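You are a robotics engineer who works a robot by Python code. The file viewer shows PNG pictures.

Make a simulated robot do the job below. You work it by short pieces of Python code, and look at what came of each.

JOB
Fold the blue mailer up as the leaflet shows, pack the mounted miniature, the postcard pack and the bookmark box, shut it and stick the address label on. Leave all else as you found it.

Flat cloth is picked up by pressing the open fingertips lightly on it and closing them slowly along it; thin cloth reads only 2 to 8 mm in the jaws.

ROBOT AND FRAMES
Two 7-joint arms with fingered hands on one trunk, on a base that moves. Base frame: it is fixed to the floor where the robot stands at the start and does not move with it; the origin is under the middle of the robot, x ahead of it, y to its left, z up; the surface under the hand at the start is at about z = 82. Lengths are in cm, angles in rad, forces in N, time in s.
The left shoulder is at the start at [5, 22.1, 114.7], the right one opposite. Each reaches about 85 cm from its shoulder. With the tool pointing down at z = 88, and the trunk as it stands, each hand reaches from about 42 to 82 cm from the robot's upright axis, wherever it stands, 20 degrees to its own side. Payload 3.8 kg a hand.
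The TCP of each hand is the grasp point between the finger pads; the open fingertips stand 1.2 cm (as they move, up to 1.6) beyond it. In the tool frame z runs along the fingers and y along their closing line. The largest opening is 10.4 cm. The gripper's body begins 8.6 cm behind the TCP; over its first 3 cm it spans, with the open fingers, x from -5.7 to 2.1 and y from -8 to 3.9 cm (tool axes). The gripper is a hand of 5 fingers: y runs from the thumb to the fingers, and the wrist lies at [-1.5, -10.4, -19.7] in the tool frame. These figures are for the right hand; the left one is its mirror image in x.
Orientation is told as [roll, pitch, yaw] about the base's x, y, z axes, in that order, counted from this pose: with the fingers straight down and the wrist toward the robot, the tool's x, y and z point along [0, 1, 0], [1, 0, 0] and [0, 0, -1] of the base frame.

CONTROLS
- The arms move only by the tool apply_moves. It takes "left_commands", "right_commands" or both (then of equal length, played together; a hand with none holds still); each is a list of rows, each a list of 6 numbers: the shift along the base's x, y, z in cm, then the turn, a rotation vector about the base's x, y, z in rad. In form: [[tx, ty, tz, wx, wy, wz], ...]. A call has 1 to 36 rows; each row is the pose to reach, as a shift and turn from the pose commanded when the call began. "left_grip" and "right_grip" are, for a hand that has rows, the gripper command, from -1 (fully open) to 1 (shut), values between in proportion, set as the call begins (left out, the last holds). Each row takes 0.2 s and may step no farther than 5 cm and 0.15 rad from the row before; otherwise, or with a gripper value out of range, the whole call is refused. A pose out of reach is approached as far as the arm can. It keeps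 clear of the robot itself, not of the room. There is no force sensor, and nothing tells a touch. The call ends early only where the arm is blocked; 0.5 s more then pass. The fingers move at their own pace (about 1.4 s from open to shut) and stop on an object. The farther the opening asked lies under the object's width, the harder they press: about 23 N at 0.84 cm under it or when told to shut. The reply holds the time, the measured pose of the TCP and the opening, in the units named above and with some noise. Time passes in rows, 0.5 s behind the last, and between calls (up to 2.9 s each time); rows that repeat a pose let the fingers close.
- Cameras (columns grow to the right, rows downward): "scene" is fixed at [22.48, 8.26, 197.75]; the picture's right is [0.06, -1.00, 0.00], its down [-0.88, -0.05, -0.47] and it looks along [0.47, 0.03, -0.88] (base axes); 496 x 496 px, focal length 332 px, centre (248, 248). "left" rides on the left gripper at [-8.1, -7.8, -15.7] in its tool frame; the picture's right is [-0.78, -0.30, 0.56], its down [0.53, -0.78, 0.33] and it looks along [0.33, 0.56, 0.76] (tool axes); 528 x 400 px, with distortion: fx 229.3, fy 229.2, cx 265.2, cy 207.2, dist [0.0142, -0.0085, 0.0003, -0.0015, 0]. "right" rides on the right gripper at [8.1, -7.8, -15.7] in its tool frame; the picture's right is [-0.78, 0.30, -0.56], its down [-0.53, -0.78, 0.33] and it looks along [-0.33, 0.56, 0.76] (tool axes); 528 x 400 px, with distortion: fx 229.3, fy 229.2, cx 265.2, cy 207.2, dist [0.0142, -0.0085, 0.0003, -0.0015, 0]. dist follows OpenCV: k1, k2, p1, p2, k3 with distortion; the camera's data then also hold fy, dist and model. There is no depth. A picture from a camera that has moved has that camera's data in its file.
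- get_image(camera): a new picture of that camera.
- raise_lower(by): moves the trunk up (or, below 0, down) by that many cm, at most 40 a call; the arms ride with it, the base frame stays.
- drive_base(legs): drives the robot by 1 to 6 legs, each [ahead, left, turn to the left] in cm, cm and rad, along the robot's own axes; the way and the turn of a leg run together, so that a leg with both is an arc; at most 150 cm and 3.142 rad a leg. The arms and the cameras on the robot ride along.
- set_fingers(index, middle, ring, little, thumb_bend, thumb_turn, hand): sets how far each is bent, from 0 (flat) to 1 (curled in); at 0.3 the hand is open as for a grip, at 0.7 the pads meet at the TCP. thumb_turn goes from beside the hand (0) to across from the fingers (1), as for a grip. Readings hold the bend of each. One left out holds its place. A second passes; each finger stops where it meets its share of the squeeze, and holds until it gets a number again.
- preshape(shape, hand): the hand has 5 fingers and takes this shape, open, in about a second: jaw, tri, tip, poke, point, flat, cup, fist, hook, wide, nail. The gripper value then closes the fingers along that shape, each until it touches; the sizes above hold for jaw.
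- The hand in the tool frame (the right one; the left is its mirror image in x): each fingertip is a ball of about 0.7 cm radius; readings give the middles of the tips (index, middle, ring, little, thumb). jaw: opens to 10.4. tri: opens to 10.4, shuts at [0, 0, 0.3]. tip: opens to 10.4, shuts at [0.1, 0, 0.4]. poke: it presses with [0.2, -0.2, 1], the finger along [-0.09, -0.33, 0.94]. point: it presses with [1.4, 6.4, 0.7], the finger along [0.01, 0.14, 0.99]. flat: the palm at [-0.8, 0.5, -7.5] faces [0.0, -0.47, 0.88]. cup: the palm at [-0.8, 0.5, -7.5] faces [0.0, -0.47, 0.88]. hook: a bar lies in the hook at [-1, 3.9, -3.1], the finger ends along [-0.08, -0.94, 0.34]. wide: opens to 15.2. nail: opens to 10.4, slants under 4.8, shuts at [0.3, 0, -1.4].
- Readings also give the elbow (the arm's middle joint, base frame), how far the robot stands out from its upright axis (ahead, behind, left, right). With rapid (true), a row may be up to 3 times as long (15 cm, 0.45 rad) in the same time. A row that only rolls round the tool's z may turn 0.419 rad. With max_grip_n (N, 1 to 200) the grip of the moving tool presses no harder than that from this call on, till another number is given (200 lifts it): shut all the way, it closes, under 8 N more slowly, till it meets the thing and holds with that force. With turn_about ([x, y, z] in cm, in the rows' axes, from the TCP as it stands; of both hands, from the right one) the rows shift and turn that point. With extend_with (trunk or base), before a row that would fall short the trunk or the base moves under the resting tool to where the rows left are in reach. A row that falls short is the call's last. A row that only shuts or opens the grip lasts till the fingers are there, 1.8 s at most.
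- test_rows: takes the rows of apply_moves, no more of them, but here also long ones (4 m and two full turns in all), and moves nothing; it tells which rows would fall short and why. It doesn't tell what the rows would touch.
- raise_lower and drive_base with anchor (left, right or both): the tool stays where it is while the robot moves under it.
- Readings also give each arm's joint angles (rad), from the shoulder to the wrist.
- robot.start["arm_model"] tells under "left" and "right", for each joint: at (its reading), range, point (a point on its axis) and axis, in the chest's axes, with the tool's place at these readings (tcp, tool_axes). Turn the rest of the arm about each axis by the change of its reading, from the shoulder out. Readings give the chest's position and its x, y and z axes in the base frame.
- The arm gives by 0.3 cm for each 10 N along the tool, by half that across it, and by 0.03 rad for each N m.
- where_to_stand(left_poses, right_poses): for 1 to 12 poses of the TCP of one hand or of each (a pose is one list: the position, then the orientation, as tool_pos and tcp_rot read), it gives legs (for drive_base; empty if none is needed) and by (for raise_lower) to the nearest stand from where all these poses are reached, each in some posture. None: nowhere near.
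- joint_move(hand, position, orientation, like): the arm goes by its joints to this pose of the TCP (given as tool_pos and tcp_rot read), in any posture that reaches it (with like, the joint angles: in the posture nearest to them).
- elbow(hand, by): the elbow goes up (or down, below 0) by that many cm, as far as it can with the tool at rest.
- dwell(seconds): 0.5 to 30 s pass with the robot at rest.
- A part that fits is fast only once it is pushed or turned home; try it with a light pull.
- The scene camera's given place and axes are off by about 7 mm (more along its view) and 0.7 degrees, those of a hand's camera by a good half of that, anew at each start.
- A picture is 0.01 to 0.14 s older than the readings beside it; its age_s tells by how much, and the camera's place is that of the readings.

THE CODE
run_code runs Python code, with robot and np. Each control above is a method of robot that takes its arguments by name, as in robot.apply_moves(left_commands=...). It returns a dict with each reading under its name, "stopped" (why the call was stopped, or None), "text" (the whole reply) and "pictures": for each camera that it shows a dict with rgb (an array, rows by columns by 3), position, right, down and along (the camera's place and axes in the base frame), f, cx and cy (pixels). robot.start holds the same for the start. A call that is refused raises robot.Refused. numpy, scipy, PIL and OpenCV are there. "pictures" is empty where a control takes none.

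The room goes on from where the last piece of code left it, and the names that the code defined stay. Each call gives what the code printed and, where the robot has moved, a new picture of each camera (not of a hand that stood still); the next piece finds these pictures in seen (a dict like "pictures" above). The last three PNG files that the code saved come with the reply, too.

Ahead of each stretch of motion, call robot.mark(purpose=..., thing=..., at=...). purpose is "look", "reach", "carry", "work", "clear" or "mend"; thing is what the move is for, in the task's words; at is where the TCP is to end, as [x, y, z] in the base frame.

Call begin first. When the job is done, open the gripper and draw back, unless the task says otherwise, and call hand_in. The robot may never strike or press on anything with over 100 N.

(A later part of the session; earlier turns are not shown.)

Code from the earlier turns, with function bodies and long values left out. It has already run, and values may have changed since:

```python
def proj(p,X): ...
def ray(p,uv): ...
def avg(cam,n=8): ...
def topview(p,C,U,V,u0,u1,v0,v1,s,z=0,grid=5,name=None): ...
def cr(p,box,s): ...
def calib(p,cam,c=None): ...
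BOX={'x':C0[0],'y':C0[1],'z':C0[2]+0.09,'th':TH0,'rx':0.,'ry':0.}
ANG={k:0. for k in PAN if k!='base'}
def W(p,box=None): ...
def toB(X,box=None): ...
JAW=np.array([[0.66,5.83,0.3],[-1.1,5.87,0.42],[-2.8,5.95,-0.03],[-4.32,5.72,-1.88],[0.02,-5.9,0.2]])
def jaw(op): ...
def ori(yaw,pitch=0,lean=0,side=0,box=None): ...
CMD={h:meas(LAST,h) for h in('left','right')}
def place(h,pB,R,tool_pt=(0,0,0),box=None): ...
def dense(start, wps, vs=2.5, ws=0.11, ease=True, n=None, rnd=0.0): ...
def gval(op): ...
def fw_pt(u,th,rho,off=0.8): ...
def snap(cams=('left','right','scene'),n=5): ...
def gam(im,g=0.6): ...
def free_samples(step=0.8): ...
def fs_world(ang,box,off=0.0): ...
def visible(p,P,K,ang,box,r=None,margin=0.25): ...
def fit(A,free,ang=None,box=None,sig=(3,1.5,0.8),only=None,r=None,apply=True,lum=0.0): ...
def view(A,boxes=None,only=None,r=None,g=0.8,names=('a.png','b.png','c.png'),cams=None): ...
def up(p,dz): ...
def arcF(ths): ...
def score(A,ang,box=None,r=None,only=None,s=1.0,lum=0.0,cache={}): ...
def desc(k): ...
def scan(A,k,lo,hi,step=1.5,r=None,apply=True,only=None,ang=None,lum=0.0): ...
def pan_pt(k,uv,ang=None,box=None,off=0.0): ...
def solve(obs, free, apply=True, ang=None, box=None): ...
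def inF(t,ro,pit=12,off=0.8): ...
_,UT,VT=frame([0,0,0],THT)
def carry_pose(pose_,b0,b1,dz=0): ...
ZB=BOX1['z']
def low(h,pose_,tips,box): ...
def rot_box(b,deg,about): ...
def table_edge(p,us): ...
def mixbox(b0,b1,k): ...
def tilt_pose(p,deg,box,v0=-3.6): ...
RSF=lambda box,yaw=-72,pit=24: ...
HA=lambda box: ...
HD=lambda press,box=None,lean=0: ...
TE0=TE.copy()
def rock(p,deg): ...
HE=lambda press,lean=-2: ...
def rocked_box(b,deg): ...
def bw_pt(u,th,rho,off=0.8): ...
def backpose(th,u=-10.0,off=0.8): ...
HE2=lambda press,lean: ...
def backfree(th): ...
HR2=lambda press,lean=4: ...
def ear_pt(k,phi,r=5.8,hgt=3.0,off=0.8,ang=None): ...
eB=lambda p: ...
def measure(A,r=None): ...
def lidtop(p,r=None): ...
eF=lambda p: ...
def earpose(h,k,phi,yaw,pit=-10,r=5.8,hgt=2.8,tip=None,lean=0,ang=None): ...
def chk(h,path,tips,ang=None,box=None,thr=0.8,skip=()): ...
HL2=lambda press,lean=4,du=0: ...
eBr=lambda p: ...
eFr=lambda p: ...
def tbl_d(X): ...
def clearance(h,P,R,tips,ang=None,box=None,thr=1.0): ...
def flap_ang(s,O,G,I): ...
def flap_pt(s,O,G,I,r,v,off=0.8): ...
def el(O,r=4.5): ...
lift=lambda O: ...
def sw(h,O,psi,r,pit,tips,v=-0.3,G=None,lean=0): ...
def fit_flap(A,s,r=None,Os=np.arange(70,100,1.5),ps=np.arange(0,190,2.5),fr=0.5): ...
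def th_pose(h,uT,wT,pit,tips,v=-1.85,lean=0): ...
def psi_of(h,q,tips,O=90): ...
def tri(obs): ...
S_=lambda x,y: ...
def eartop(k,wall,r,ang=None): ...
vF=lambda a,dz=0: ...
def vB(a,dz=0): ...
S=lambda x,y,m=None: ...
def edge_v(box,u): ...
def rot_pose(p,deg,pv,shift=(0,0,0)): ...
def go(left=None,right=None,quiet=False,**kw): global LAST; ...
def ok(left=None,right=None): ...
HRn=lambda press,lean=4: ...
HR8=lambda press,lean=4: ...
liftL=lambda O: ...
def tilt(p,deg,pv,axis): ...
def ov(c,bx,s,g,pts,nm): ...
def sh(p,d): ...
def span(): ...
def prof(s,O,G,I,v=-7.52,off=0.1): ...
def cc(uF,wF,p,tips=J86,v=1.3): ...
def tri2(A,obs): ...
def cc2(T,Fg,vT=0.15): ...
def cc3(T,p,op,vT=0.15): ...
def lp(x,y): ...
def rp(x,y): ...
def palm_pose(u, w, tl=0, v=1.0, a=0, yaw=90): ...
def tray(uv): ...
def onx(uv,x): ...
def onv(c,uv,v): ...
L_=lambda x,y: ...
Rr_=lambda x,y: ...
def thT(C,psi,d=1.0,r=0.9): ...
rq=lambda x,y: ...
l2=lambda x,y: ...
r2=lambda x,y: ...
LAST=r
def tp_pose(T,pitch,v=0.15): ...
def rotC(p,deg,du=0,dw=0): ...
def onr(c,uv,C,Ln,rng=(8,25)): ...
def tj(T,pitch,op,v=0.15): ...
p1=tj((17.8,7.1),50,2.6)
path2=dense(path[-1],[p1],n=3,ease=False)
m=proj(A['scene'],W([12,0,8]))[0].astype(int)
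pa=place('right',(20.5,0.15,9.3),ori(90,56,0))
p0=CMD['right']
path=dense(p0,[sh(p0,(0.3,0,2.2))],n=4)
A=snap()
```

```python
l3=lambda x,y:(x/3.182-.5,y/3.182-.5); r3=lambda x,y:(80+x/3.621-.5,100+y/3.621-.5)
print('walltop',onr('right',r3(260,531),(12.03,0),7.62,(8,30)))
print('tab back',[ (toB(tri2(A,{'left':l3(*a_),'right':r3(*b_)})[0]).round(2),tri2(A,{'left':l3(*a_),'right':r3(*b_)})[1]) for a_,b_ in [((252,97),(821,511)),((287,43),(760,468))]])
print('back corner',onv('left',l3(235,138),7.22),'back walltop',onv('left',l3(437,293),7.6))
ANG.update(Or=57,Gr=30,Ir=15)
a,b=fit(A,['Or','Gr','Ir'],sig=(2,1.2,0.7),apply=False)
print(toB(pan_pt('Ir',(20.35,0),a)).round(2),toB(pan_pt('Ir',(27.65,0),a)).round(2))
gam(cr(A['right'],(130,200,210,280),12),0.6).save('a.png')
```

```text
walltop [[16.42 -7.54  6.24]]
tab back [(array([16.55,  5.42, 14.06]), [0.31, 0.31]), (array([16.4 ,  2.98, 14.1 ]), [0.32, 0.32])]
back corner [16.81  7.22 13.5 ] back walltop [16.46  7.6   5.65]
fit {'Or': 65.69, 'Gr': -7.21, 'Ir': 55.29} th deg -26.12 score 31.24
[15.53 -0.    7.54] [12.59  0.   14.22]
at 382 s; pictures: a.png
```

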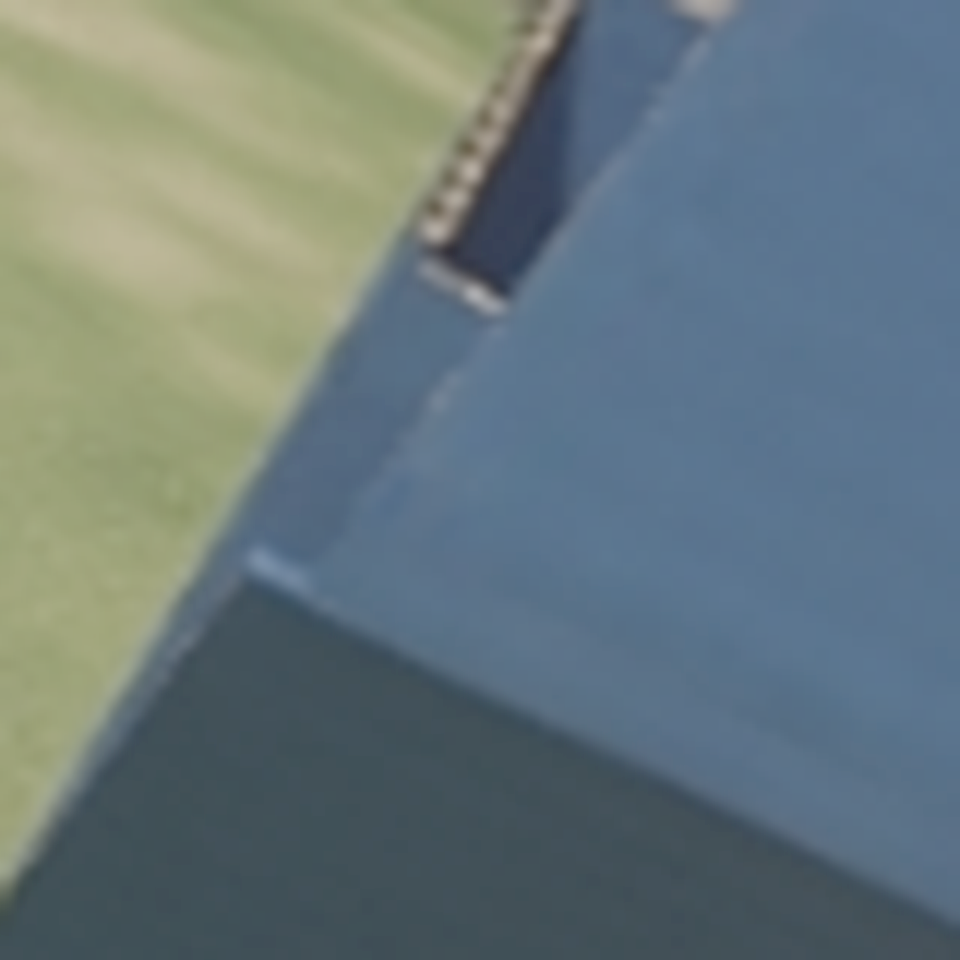

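```python
ANG.update(Or=55,Gr=35,Ir=0)
op=2.6; p0=CMD['right']
wp=[tj((21.3,8.3),60,op)+(0.6,),tj((19.3,6.8),62,op),tj((16.0,7.0),55,op),tj((13.3,7.3),40,op),tj((12.55,7.2),15,op),tj((12.45,6.9),-15,op)]
path=[p0]+dense(p0,wp,vs=1.1,ws=0.1)
print(len(path))
print(chk('right',path[-1:],jaw(op),flap_ang('r',90,92,42),thr=0.3),chk('right',[wp[4]],jaw(op),flap_ang('r',90,68,32),thr=0.3))
if ok(None,path):
    robot.mark(purpose='work',thing='right inner panel of the blue mailer',at=path[-1][0].round(1).tolist())
    r=go(None,path,right_grip=gval(op))
    A=snap()
    view(A,boxes={'left':(130,0,350,200),'right':(110,130,370,380)},g=0.6,only=[],cams=['left','right'])
```

```text
23
{('Or', 'thumb'): (-0.4, 0), ('Gr', 'thumb'): (-0.4, 0), ('Ir', 'index'): (-0.18, 0), ('Ir', 'middle'): (-0.2, 0), ('Ir', 'ring'): (0.21, 0)} {('Or', 'thumb'): (-0.26, 0), ('Gr', 'thumb'): (-0.11, 0), ('Ir', 'index'): (-0.03, 0), ('Ir', 'middle'): (-0.05, 0)}
left tcpB [-12.85  -1.38   2.12] err [ 0.39 -0.05  0.73] [ 0.011 -0.016  0.   ] w 4.39 fingers q [0.614, 0.668, -0.627, 2.053, 1.178, -1.47, -0.572] elb [-45. -20.  12.]
   tipsB [[-10.47, -2.29, 1.05], [-10.59, -0.11, 1.22], [-10.58, 1.65, 1.58], [-10.36, 2.81, 3.13], [-16.1, -0.98, 2.07]]
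   tips [[-0.98, 2.45, 0.84], [1.21, 2.36, 0.71], [2.97, 2.38, 0.36], [4.14, 2.49, -1.19], [0.47, -3.22, 0.34]] [0.5, 0.56, 0.55, 0.58, 0.53, 1.0]
right tcpB [10.57  0.02  6.71] err [ 0.2  -0.14  0.08] [ 0.003  0.001 -0.005] w 2.53 jaw q [1.031, 0.834, -0.88, 1.902, 1.464, -1.564, -0.763] elb [ 36. -23.  21.]
   tipsB [[8.89, -0.51, 5.83], [8.93, 1.07, 5.86], [9.16, 2.82, 6.37], [8.61, 4.23, 7.45], [12.71, 0.09, 7.04]]
   tips [[0.54, 1.85, 0.41], [-1.04, 1.81, 0.4], [-2.79, 1.47, -0.04], [-4.2, 1.73, -1.22], [-0.08, -2.15, 0.23]] [0.62, 0.61, 0.65, 0.64, 0.59, 1.0]
t 390.9 stopped None chest [16.03, 45.94, 115.14]
at 391 s; pictures: scene, right, a.png, b.png
```

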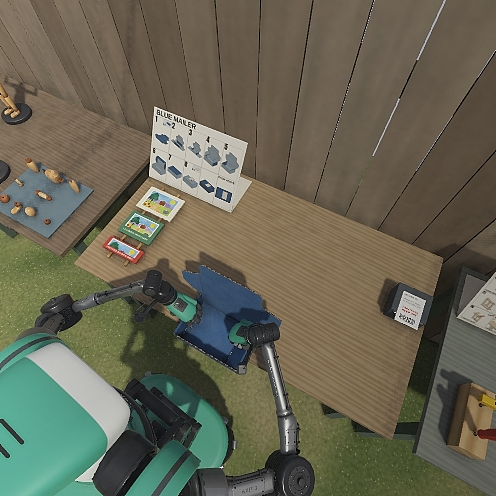

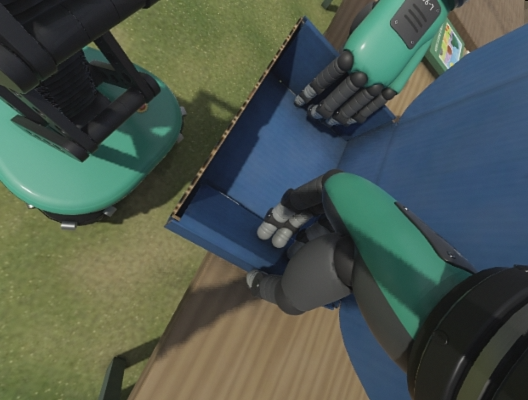

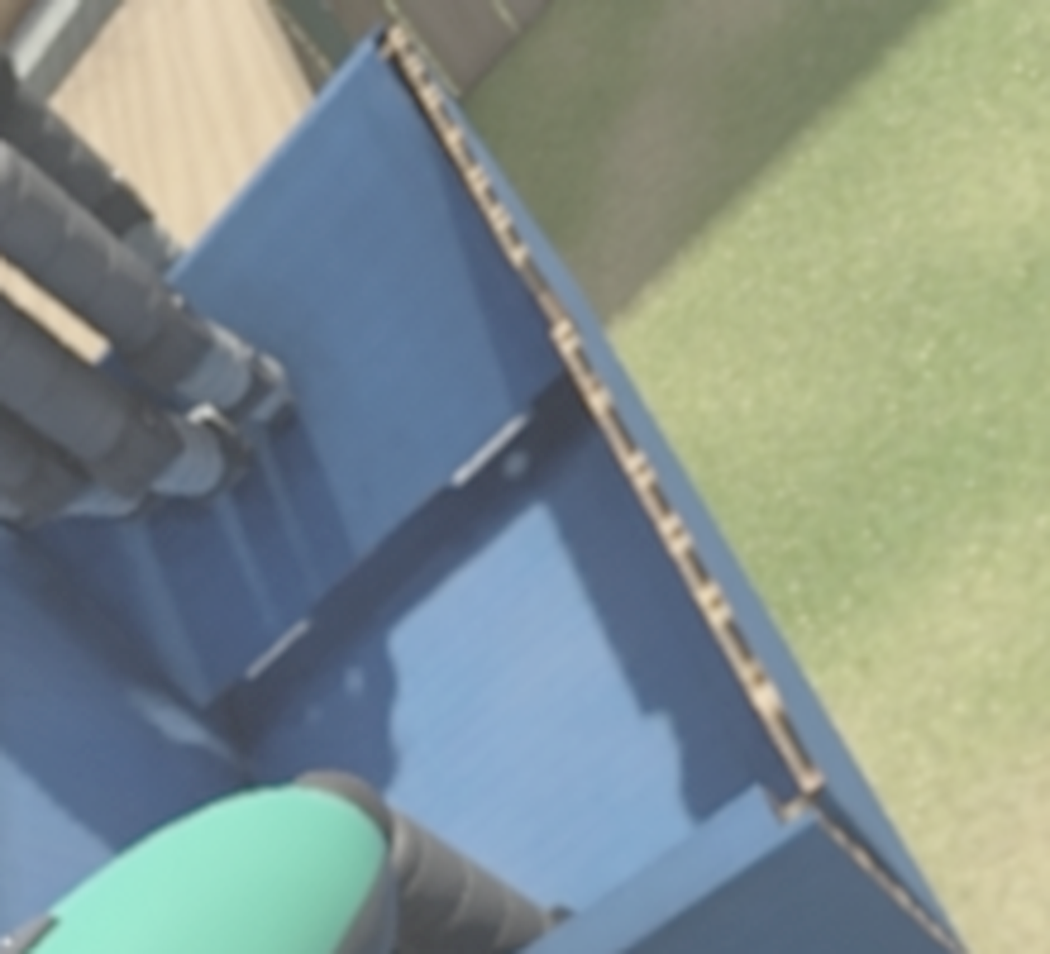

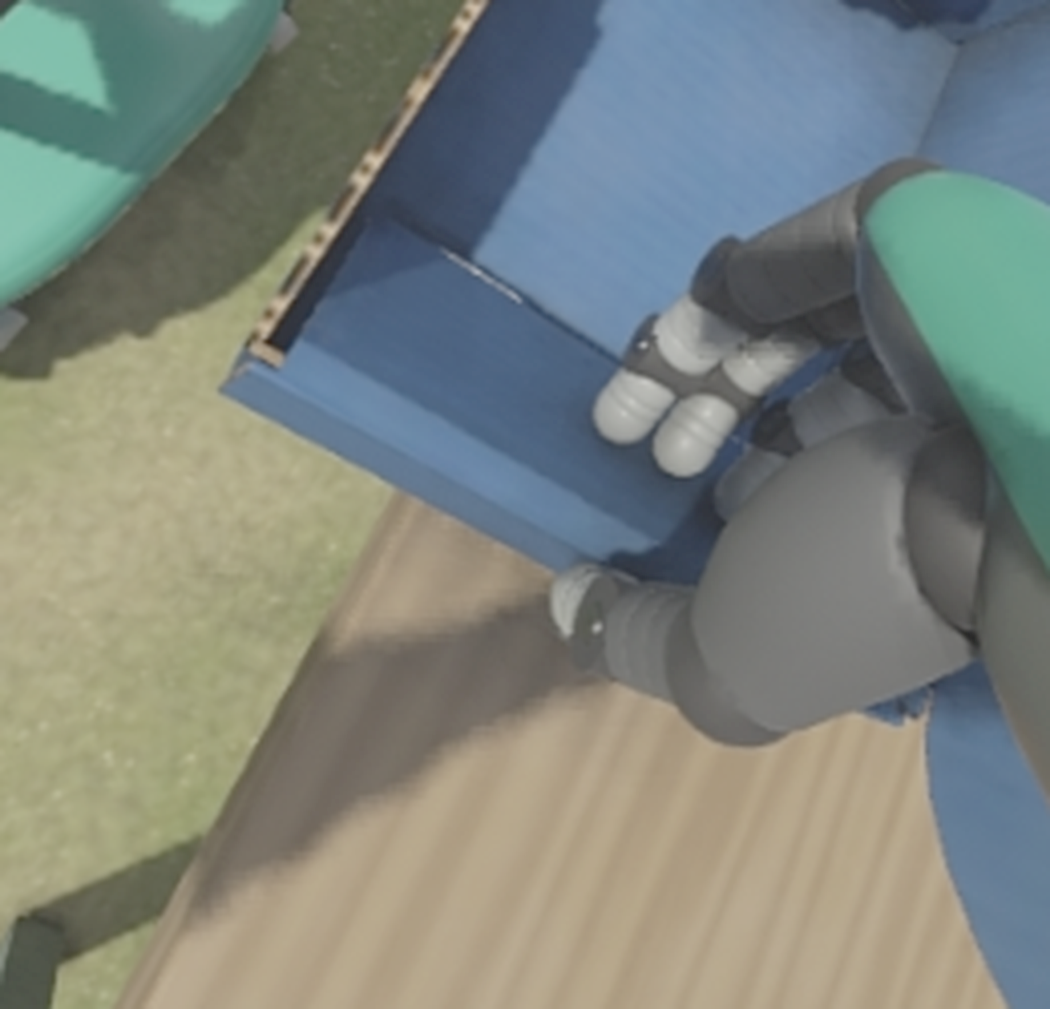

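```python
for nm,obs in dict(Icorner={'left':lp(376,42),'right':rp(291,341)},tabF={'left':lp(524,417),'right':rp(443,250)},ear={'left':lp(399,35),'right':rp(252,345)}).items():
    X,e=tri2(A,obs); print(nm,toB(X).round(2),e)
op=2.6; p0=CMD['right']
wp=[tj((12.5,4.5),-10,op),tj((12.55,2.0),-4,op)]
path=dense(p0,wp,vs=0.8,ws=0.1)
print(len(path),chk('right',path,jaw(op),flap_ang('r',90,100,62),thr=0.2))
if ok(None,path):
    robot.mark(purpose='work',thing='right inner panel of the blue mailer',at=path[-1][0].round(1).tolist())
    r=go(None,path)
    A=snap()
    view(A,boxes={'left':(130,0,350,200),'right':(110,130,370,380)},g=0.6,only=[],cams=['left','right'])
```

```text
Icorner [11.38 -7.46  7.51] [0.13, 0.13]
tabF [ 6.68 -5.22  1.64] [0.14, 0.14]
ear [11.7  -7.92  7.15] [0.13, 0.13]
8 {('Or', 'thumb'): (-0.38, 0), ('Gr', 'thumb'): (-0.33, 1), ('EFr', 'thumb'): (0.09, 2), ('EBr', 'thumb'): (0.1, 5), ('Ir', 'index'): (0.1, 7), ('Ir', 'middle'): (0.09, 7)}
left tcpB [-12.86  -1.37   2.12] err [ 0.38 -0.05  0.73] [ 0.011 -0.016  0.   ] w 4.39 fingers q [0.614, 0.668, -0.627, 2.054, 1.178, -1.47, -0.572] elb [-45. -20.  12.]
   tipsB [[-10.47, -2.28, 1.05], [-10.6, -0.1, 1.22], [-10.59, 1.66, 1.58], [-10.37, 2.82, 3.13], [-16.11, -0.97, 2.07]]
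   tips [[-0.98, 2.45, 0.84], [1.21, 2.36, 0.71], [2.97, 2.38, 0.36], [4.14, 2.49, -1.19], [0.47, -3.22, 0.34]] [0.5, 0.56, 0.55, 0.58, 0.53, 1.0]
right tcpB [10.57  0.16  2.18] err [0.11 0.01 0.05] [ 0.006  0.005 -0.001] w 2.69 jaw q [0.862, 0.89, -0.817, 1.843, 1.566, -1.374, -0.956] elb [ 37. -26.  19.]
   tipsB [[8.71, -0.41, 1.64], [8.6, 1.25, 1.65], [8.9, 3.01, 2.05], [8.77, 4.36, 3.31], [12.86, 0.24, 2.05]]
   tips [[0.58, 1.89, 0.41], [-1.08, 2.0, 0.4], [-2.84, 1.68, 0.03], [-4.2, 1.73, -1.22], [-0.08, -2.28, 0.28]] [0.61, 0.6, 0.64, 0.64, 0.59, 1.0]
t 393.2 stopped None chest [16.04, 45.96, 115.14]
at 393 s; pictures: scene, right, a.png, b.png
```

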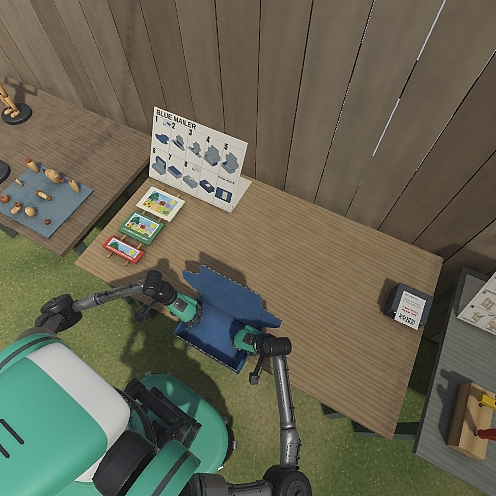

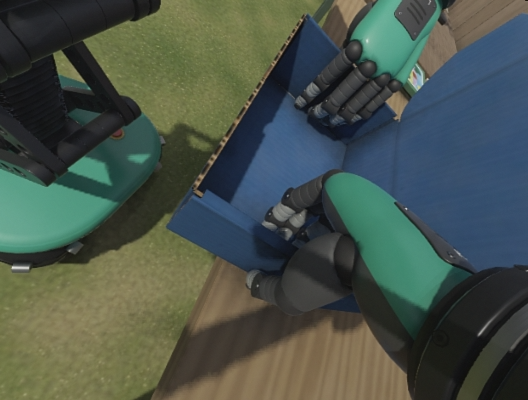

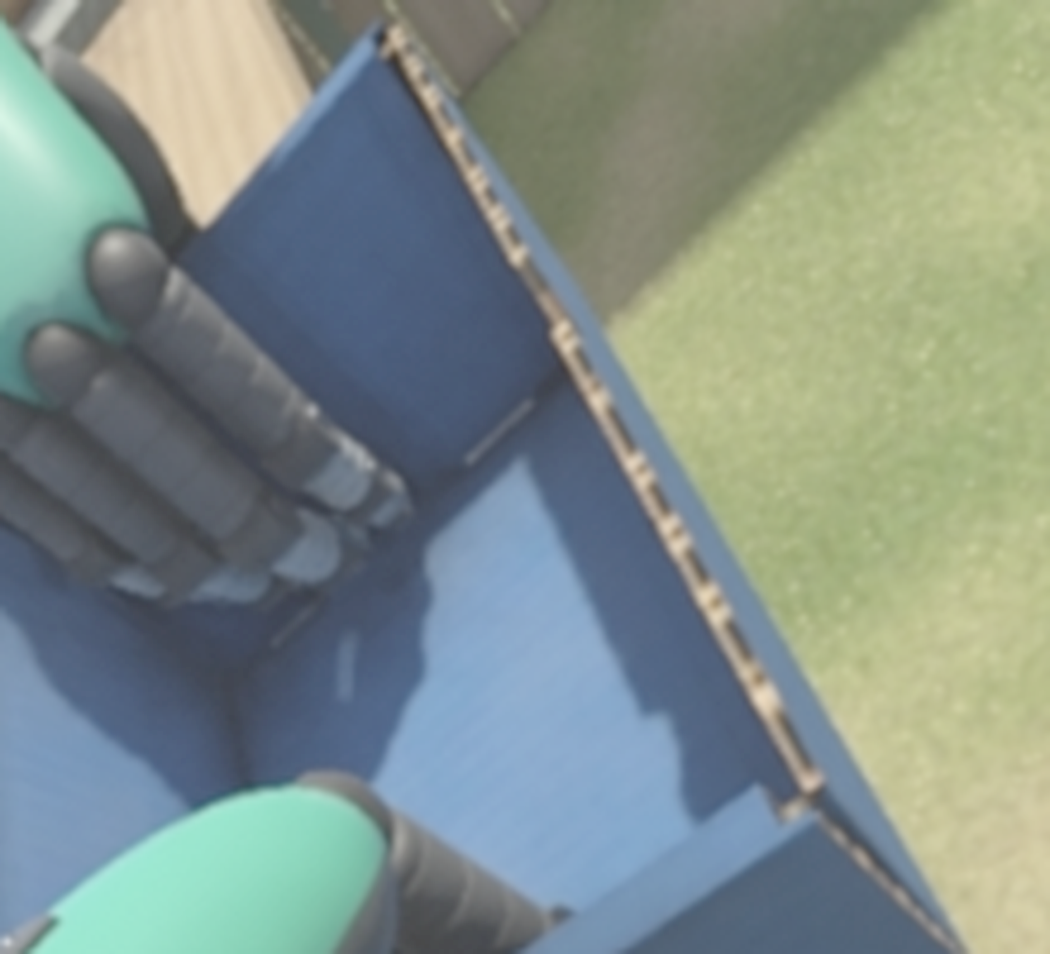

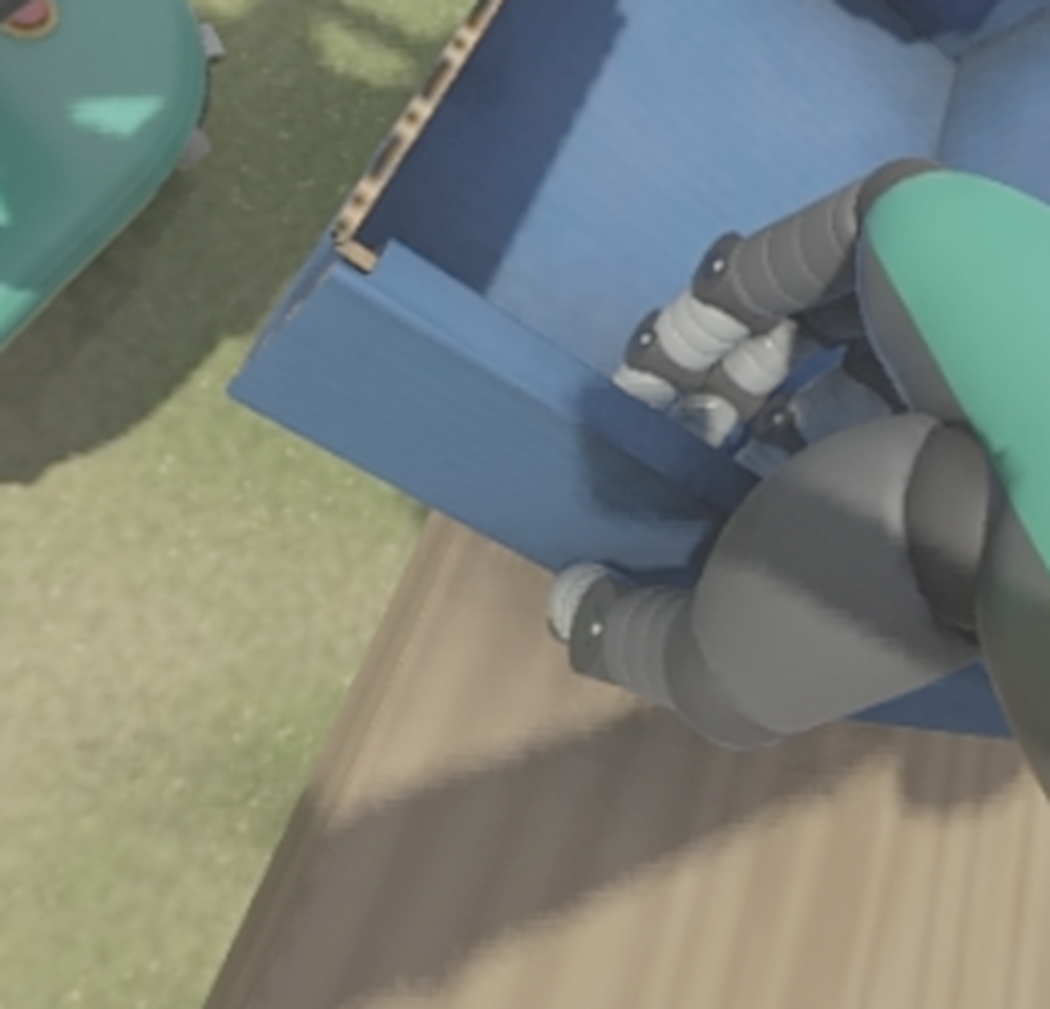

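```python
pl0,pr0=CMD['left'],CMD['right']
L=dense(pl0,[sh(pl0,(-0.45,0,0.1))],n=7); Rr=dense(pr0,[sh(pr0,(1.9,0,-0.1))],n=7)
robot.mark(purpose='work',thing='right inner panel of the blue mailer',at=Rr[-1][0].round(1).tolist())
r=go(L,Rr); span()
A=snap()
view(A,boxes={'left':(130,0,350,200),'right':(110,130,370,380)},g=0.6,only=[],cams=['left','right'])
```

```text
left tcpB [-13.2   -1.24   2.09] err [0.49 0.09 0.6 ] [ 0.011 -0.024 -0.004] w 4.43 fingers q [0.609, 0.677, -0.618, 2.056, 1.19, -1.466, -0.581] elb [-45. -21.  12.]
   tipsB [[-10.56, -2.22, 1.07], [-10.65, 0.01, 1.15], [-10.76, 1.96, 1.52], [-10.7, 2.94, 3.12], [-16.45, -0.83, 2.01]]
   tips [[-1.04, 2.69, 0.79], [1.19, 2.64, 0.74], [3.14, 2.54, 0.4], [4.14, 2.49, -1.19], [0.47, -3.22, 0.34]] [0.5, 0.53, 0.54, 0.58, 0.53, 1.0]
right tcpB [11.94  0.11  2.26] err [-0.42 -0.04  0.23] [0.008 0.016 0.002] w 2.8 jaw q [0.846, 0.92, -0.798, 1.833, 1.6, -1.375, -1.0] elb [ 37. -27.  19.]
   tipsB [[9.57, -0.46, 1.72], [9.59, 1.18, 1.62], [9.58, 2.89, 2.16], [9.79, 4.29, 3.35], [14.12, 0.11, 2.02]]
   tips [[0.57, 2.4, 0.4], [-1.07, 2.38, 0.52], [-2.78, 2.36, -0.01], [-4.19, 2.09, -1.17], [0.01, -2.16, 0.35]] [0.57, 0.57, 0.58, 0.6, 0.6, 1.0]
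t 395.1 stopped None chest [16.21, 46.07, 115.28]
span -10.66 9.58 20.24
at 396 s; pictures: scene, right, left, a.png, b.png
```

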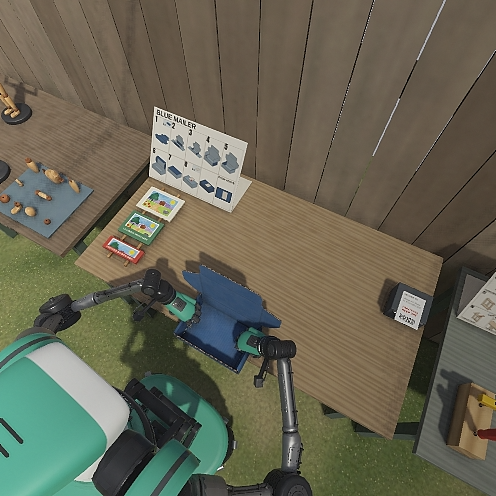

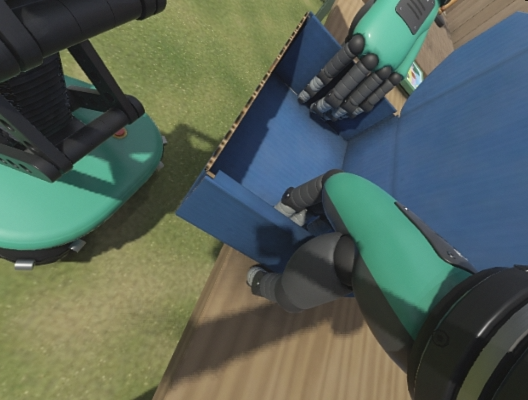

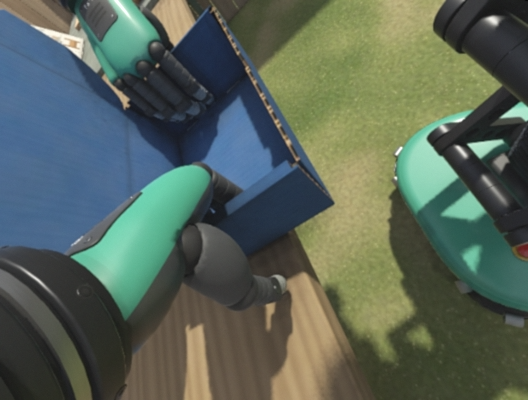

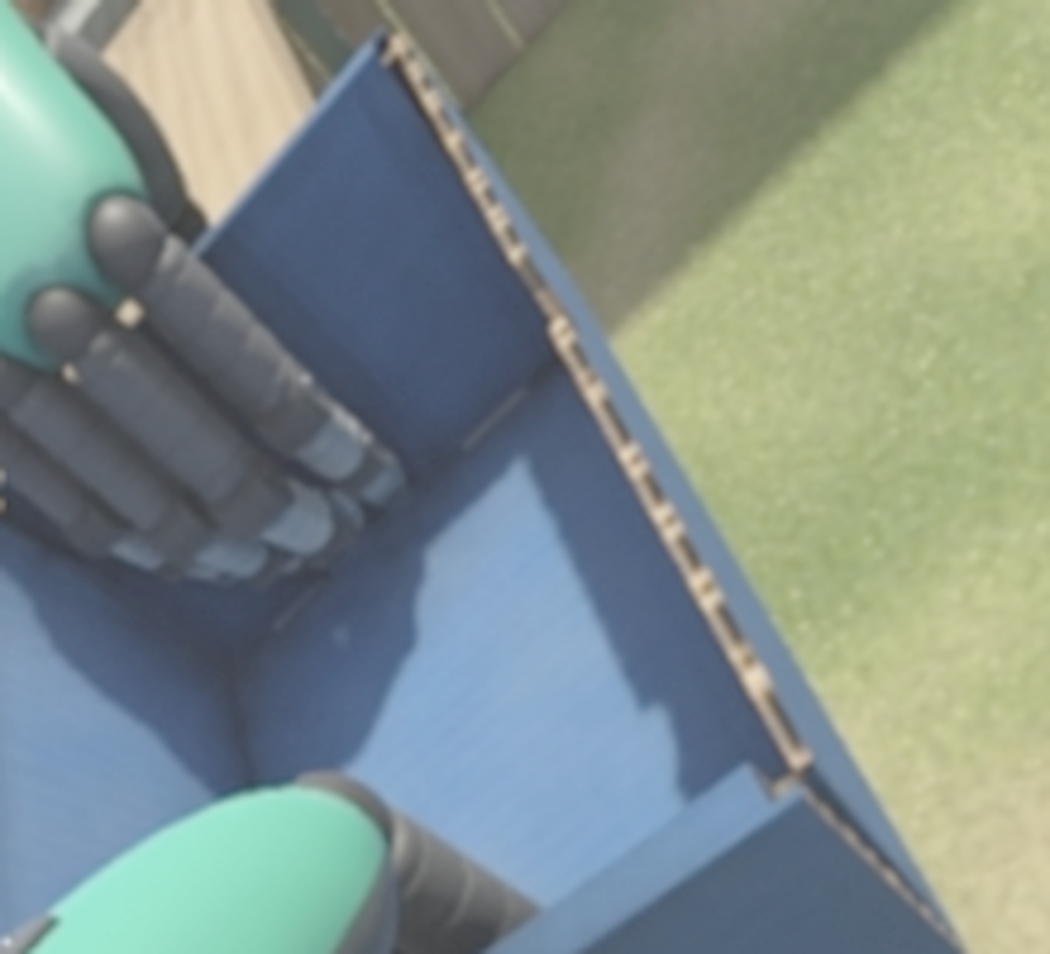

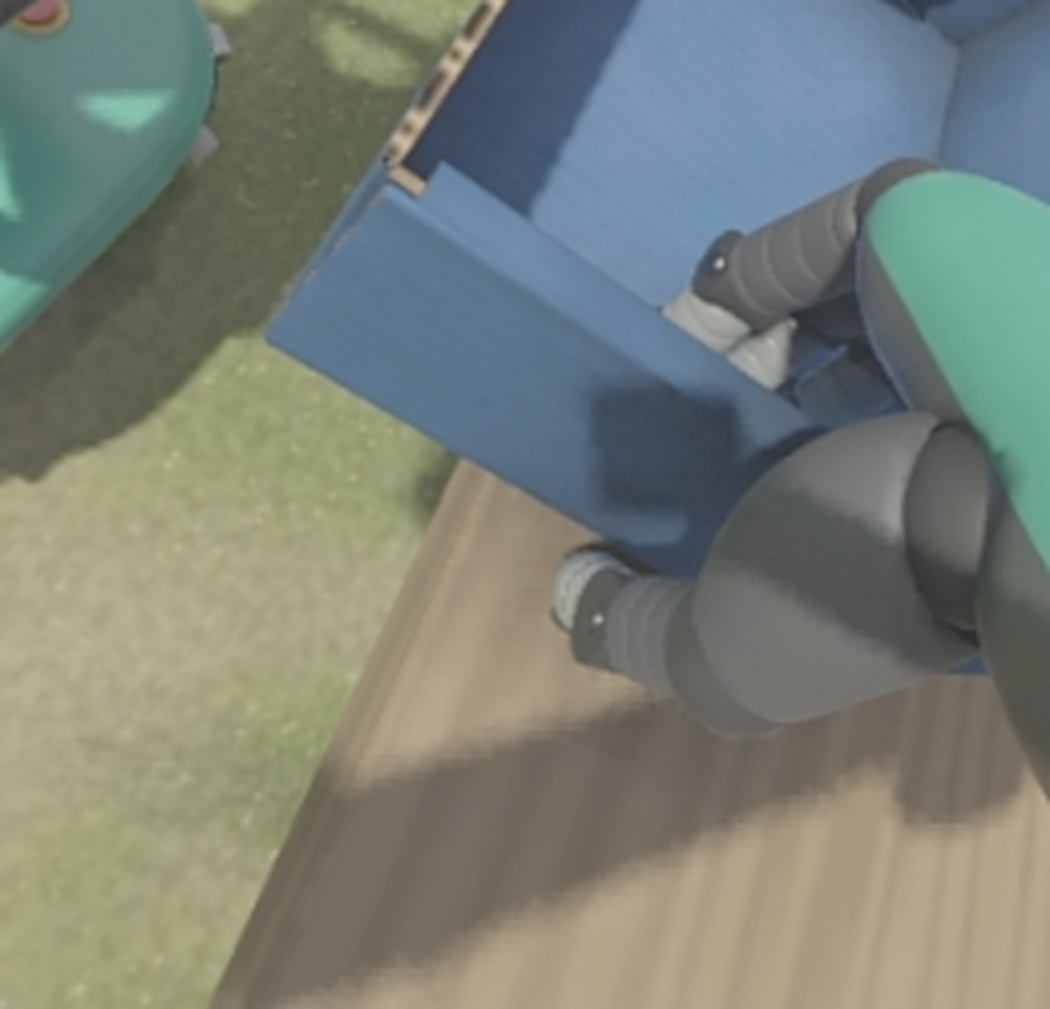

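```python
pl0,pr0=CMD['left'],CMD['right']
L=dense(pl0,[sh(pl0,(-0.45,0,0.1))],n=6); Rr=dense(pr0,[sh(pr0,(0.9,0,0.1))],n=6)
r=go(L,Rr); span()
A=snap()
view(A,boxes={'left':(130,0,350,200),'right':(110,130,370,380)},g=0.6,only=[],cams=['left','right'])
gam(cr(A['left'],(170,55,260,145),11),0.4).save('c.png')
```

```text
left tcpB [-13.52  -1.3    2.23] err [0.62 0.02 0.64] [ 0.008 -0.028 -0.006] w 4.64 fingers q [0.604, 0.688, -0.611, 2.059, 1.201, -1.466, -0.588] elb [-46. -21.  13.]
   tipsB [[-10.79, -2.12, 1.19], [-10.84, -0.09, 1.1], [-10.77, 1.81, 1.49], [-10.83, 3.07, 3.26], [-16.76, -0.88, 2.14]]
   tips [[-0.87, 2.78, 0.82], [1.16, 2.77, 0.93], [3.06, 2.85, 0.54], [4.34, 2.67, -1.21], [0.47, -3.22, 0.34]] [0.48, 0.51, 0.52, 0.57, 0.54, 1.0]
right tcpB [12.79  0.09  2.24] err [-0.47 -0.06  0.11] [0.003 0.014 0.003] w 2.55 jaw q [0.841, 0.935, -0.789, 1.824, 1.613, -1.381, -1.021] elb [ 37. -27.  19.]
   tipsB [[10.89, -0.47, 1.76], [10.76, 1.2, 1.73], [10.79, 2.79, 2.06], [10.62, 4.27, 3.3], [14.96, 0.09, 2.01]]
   tips [[0.56, 1.92, 0.37], [-1.11, 2.05, 0.4], [-2.7, 2.0, 0.07], [-4.19, 2.09, -1.17], [0.01, -2.16, 0.35]] [0.6, 0.6, 0.6, 0.6, 0.6, 1.0]
t 397.7 stopped None chest [16.21, 45.83, 115.18]
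span -10.8 10.81 21.61
at 398 s; pictures: scene, right, a.png, b.png, c.png
```

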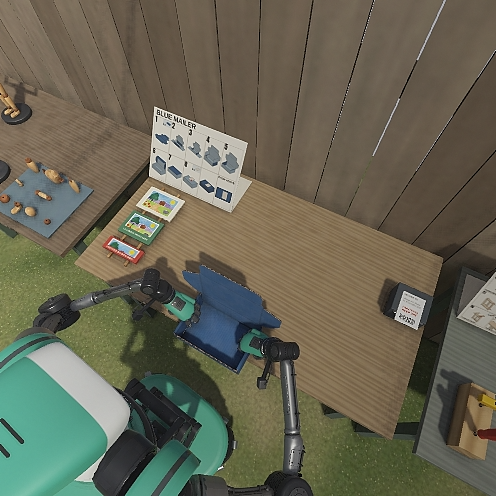

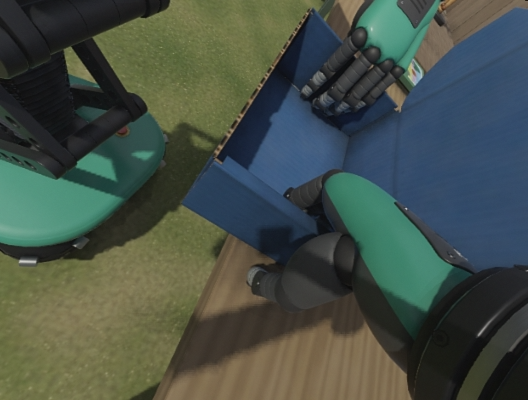

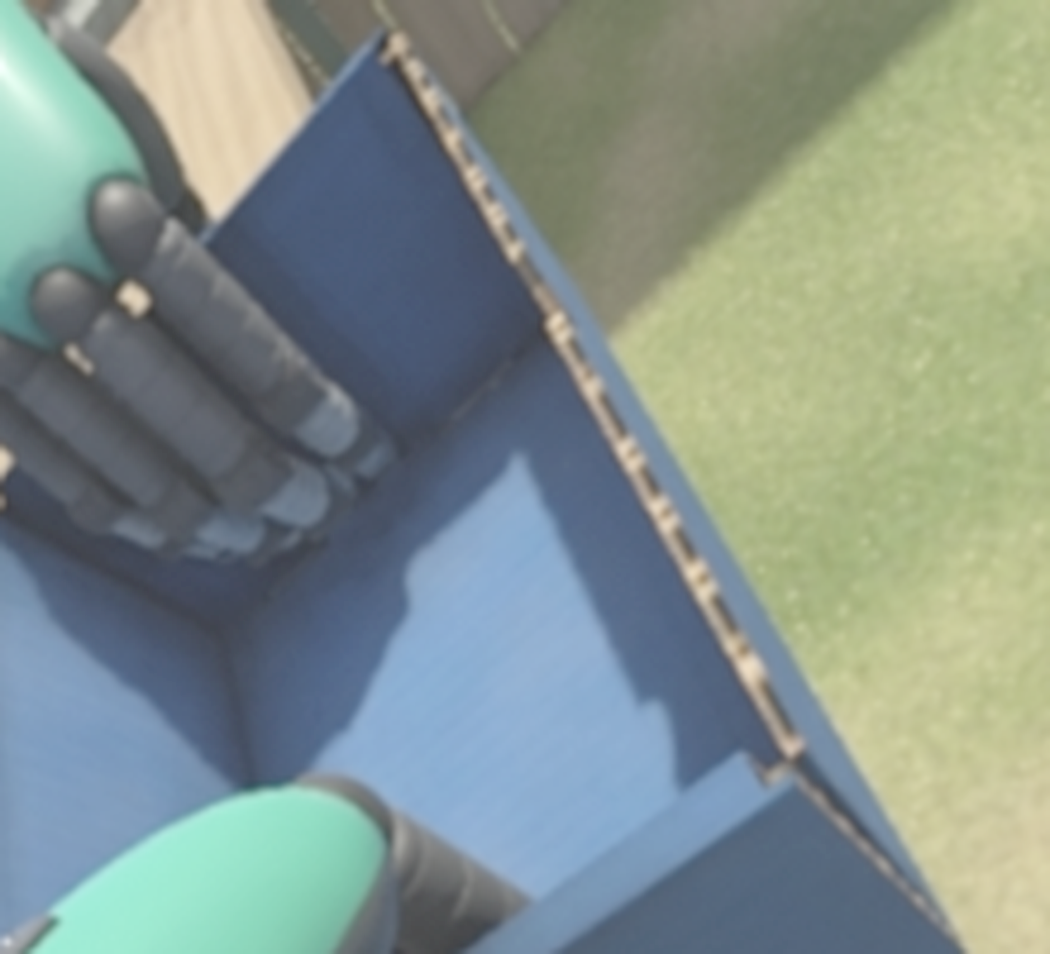

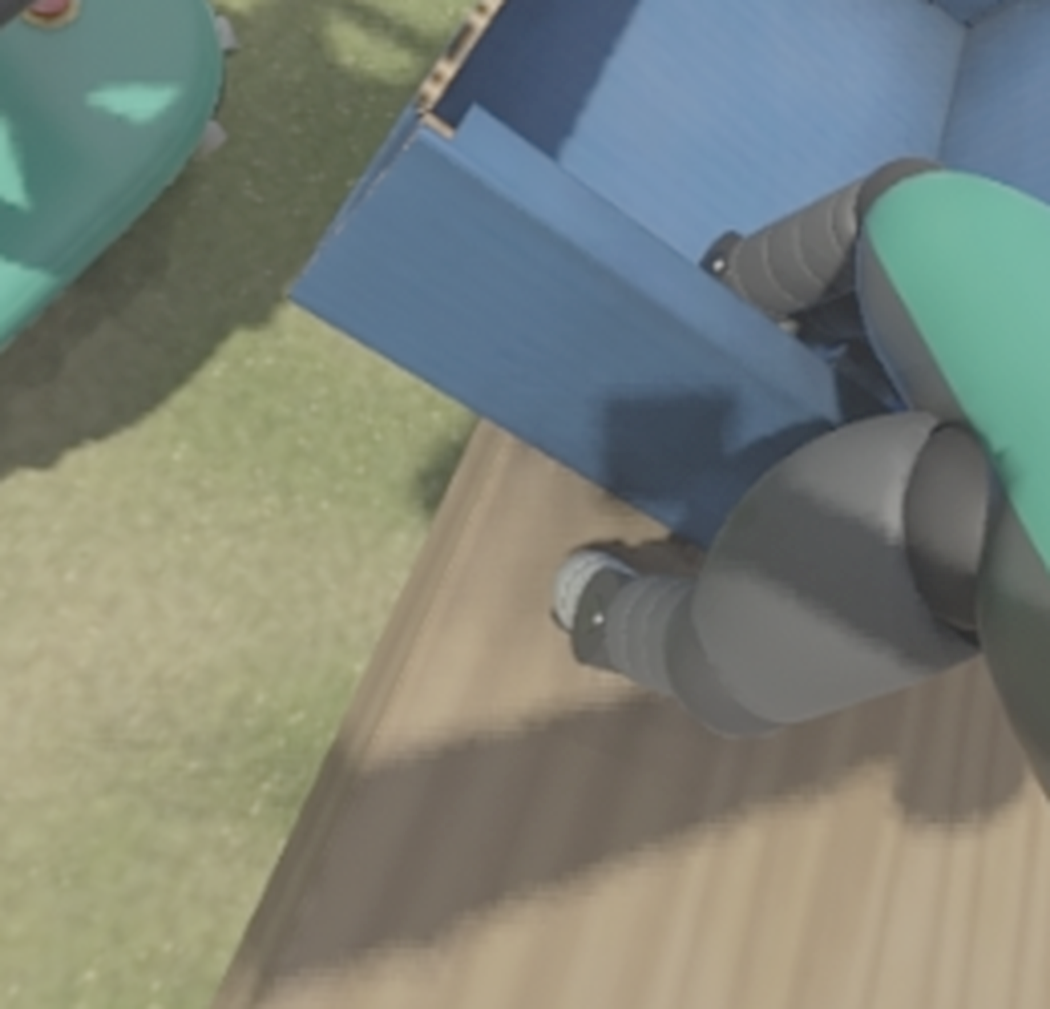

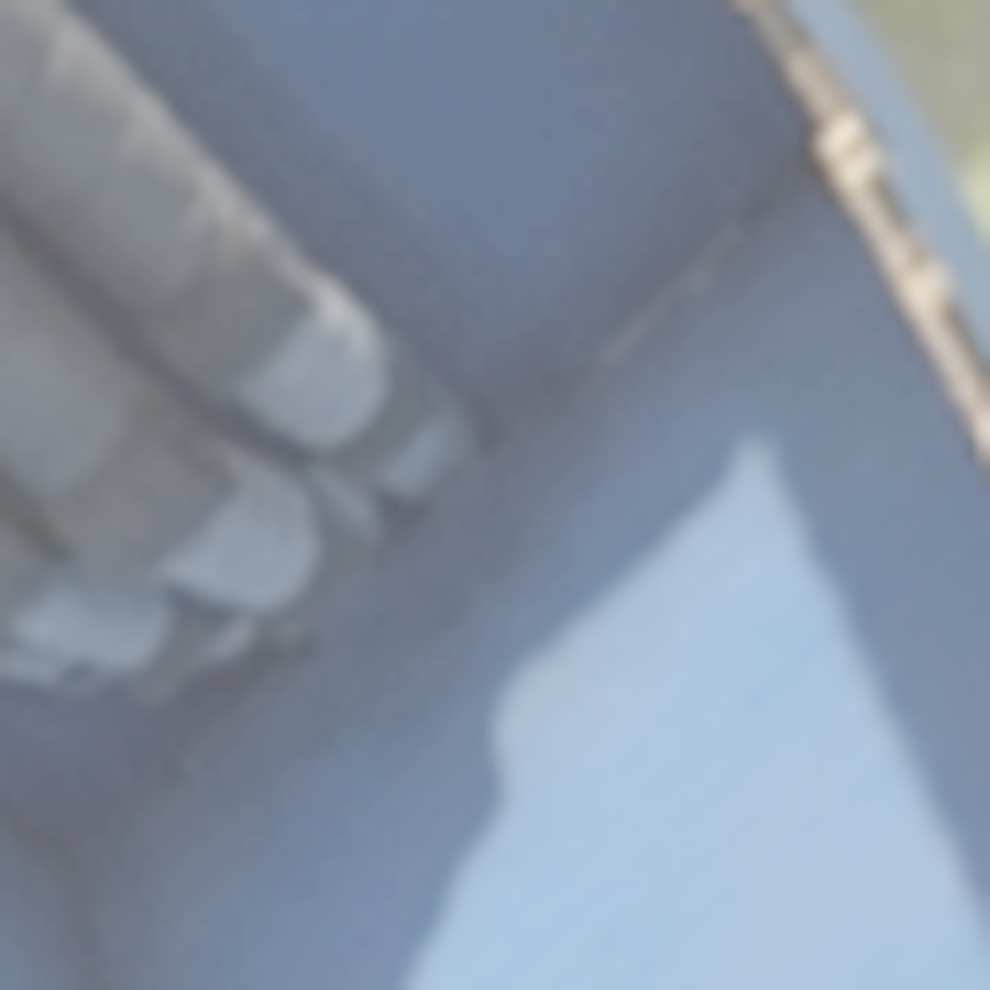

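```python
ANG.update(Or=89.5,Gr=90,Ir=90,Ol=89.5,Gl=88,Il=92)
a,b=fit(A,['pose'],sig=(1.2,0.7),apply=False); print(toB([b['x'],b['y'],ZB])); BOX.update(b)
print(TE0,UT,VT,ZB,LAST['robot x, y, heading'],LAST['stands out'] if 'stands out' in LAST else [k for k in LAST])
S=calib(avg('scene',12),'scene')
gam(cr(S,(90,175,200,280),9),0.9).save('a.png'); gam(cr(S,(370,265,450,345),12),0.9).save('b.png')
```

```text
fit {'x': 49.34, 'y': 20.28, 'th': -0.458} th deg -26.23 score 25.98
[ 0.058 -0.014  0.   ]
[49.13  25.612 81.864] [-0.413 -0.911  0.   ] [ 0.911 -0.413  0.   ] 81.96361946498386 [15.27, 46.52, -0.552] [51.5, 32.4, 47.1, 52.3]
at 398 s; pictures: a.png, b.png
```

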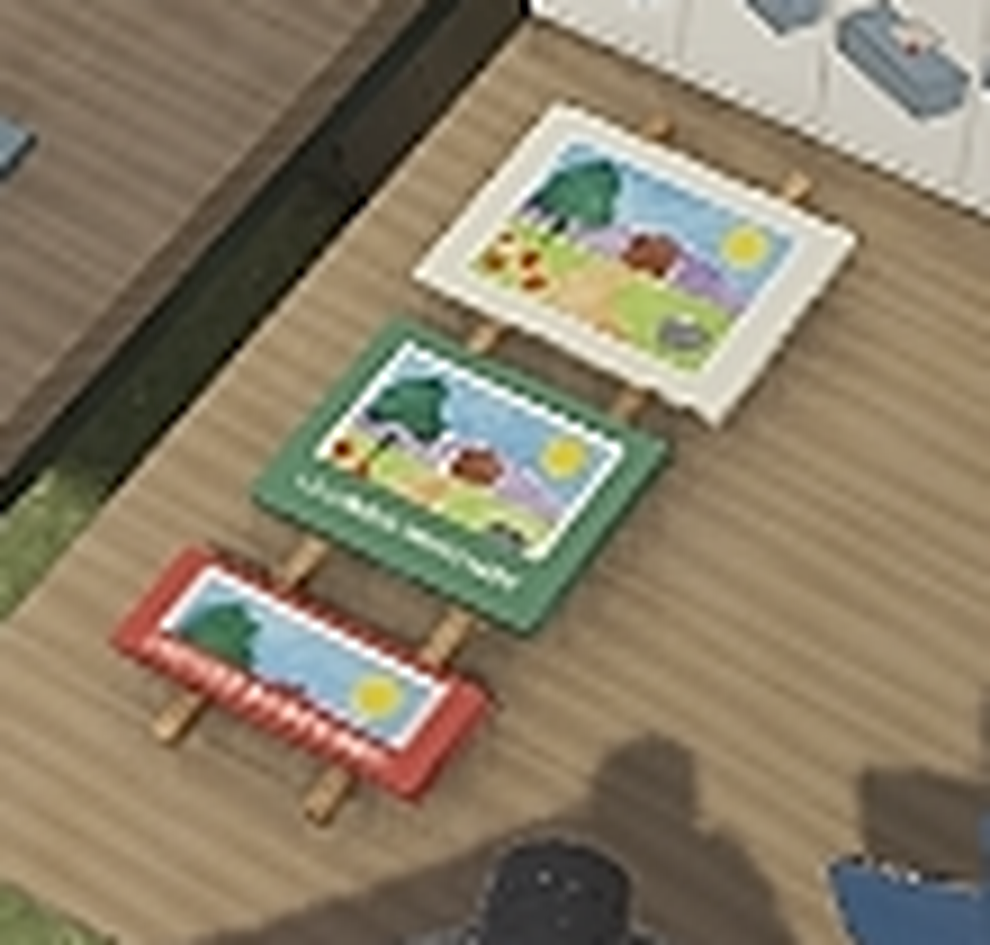

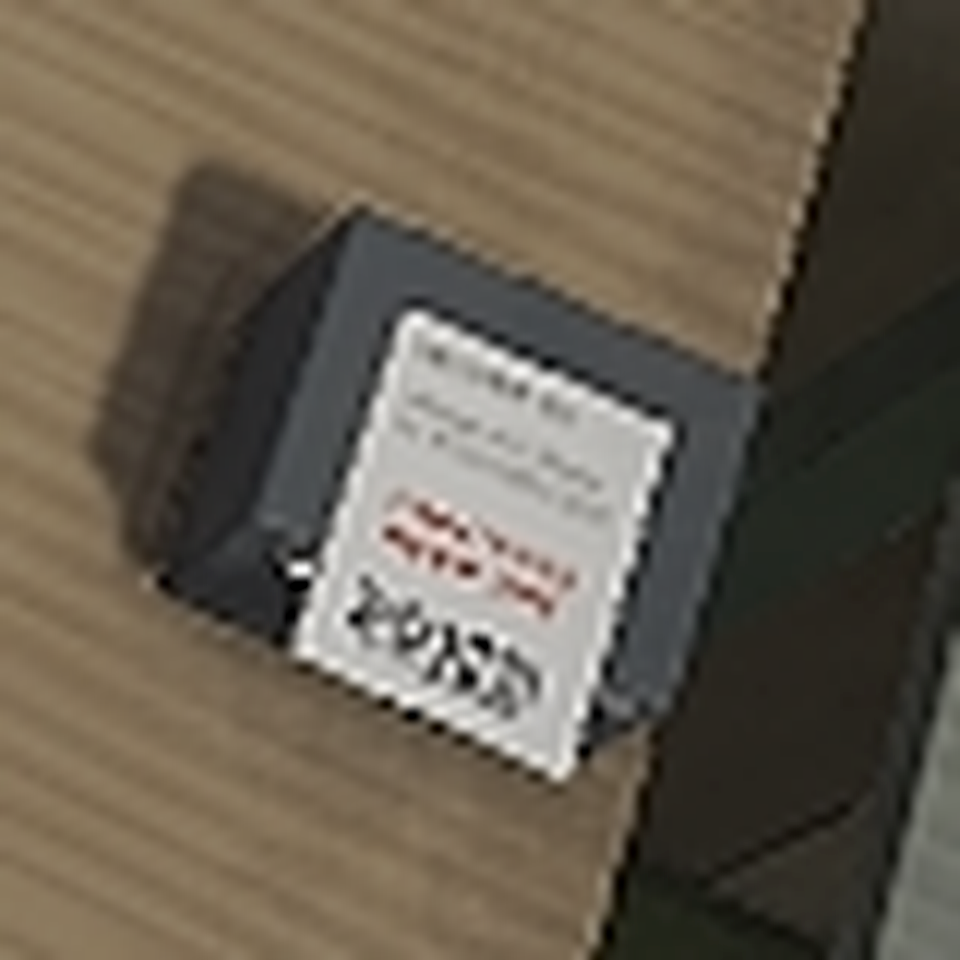

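```python
MT=np.array([UT,VT,[0,0,1.]]).T
def toT(X): return (np.array(X,float)-TE0)@MT
def WT(p): return TE0+np.array(p,float)@MT.T
print('box',toT([BOX['x'],BOX['y'],ZB]),'robot',toT([15.27,46.52,0]),np.degrees(-0.552-np.arctan2(VT[1],VT[0])))
topview(S,TE0,UT,VT,-60,-15,0,50,20,z=2.5,grid=5,name='a.png')
topview(S,TE0,UT,VT,-65,85,-20,65,7,z=0,grid=10,name='b.png')
ga=lambda x,y:(90+x/9-.5,175+y/9-.5)
def cz(p,uv,z):
    o=toT(p['position']); d=MT.T@ray(p,uv)[0]; return (o+d*(z-o[2])/d[2]).round(2)
for nm,pts in dict(mini=[(412,275),(718,421),(860,238),(560,99)],post=[(250,495),(530,632),(670,440),(396,310)],book=[(108,638),(415,800),(494,697),(189,543)],b1=[(163,738),(665,122)],b2=[(312,820),(800,178)]).items():
    print(nm,[cz(S,ga(*q),2.5 if nm[0]!='b' or nm=='book' else 1.2)[:2].tolist() for q in pts])
gb=lambda x,y:(370+x/12-.5,265+y/12-.5)
for z in (6,8,10): print(z,'label',[cz(S,gb(*q),z)[:2].tolist() for q in [(290,650),(562,787),(676,425),(408,305)]],'disp top',[cz(S,gb(*q),z)[:2].tolist() for q in [(258,520),(665,725),(765,385),(360,203)]])
print('disp foot',cz(S,gb(152,585),0))
```

```text
box [4.773 2.397 0.1  ] robot [ -5.053 -39.472 -81.864] -7.227270291221445
mini [[-52.6, 32.61], [-35.54, 32.55], [-35.41, 44.06], [-52.59, 44.24]]
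post [[-51.71, 19.62], [-36.61, 19.74], [-36.88, 30.71], [-52.06, 30.68]]
book [[-52.58, 10.98], [-36.12, 10.9], [-36.1, 16.43], [-52.53, 16.4]]
b1 [[-48.21, 8.56], [-48.19, 46.16]]
b2 [[-40.13, 8.42], [-40.57, 46.39]]
6 label [[55.31, 33.92], [63.06, 33.64], [63.3, 45.61], [55.46, 45.64]] disp top [[53.44, 37.2], [65.15, 36.7], [65.3, 48.04], [53.33, 48.16]]
8 label [[54.79, 32.99], [62.39, 32.72], [62.64, 44.47], [54.94, 44.5]] disp top [[52.95, 36.21], [64.45, 35.72], [64.59, 46.85], [52.84, 46.97]]
10 label [[54.27, 32.06], [61.73, 31.79], [61.97, 43.33], [54.41, 43.35]] disp top [[52.46, 35.22], [63.75, 34.74], [63.89, 45.66], [52.36, 45.78]]
disp foot [52.67 36.73  0.  ]
at 398 s; pictures: a.png, b.png
```

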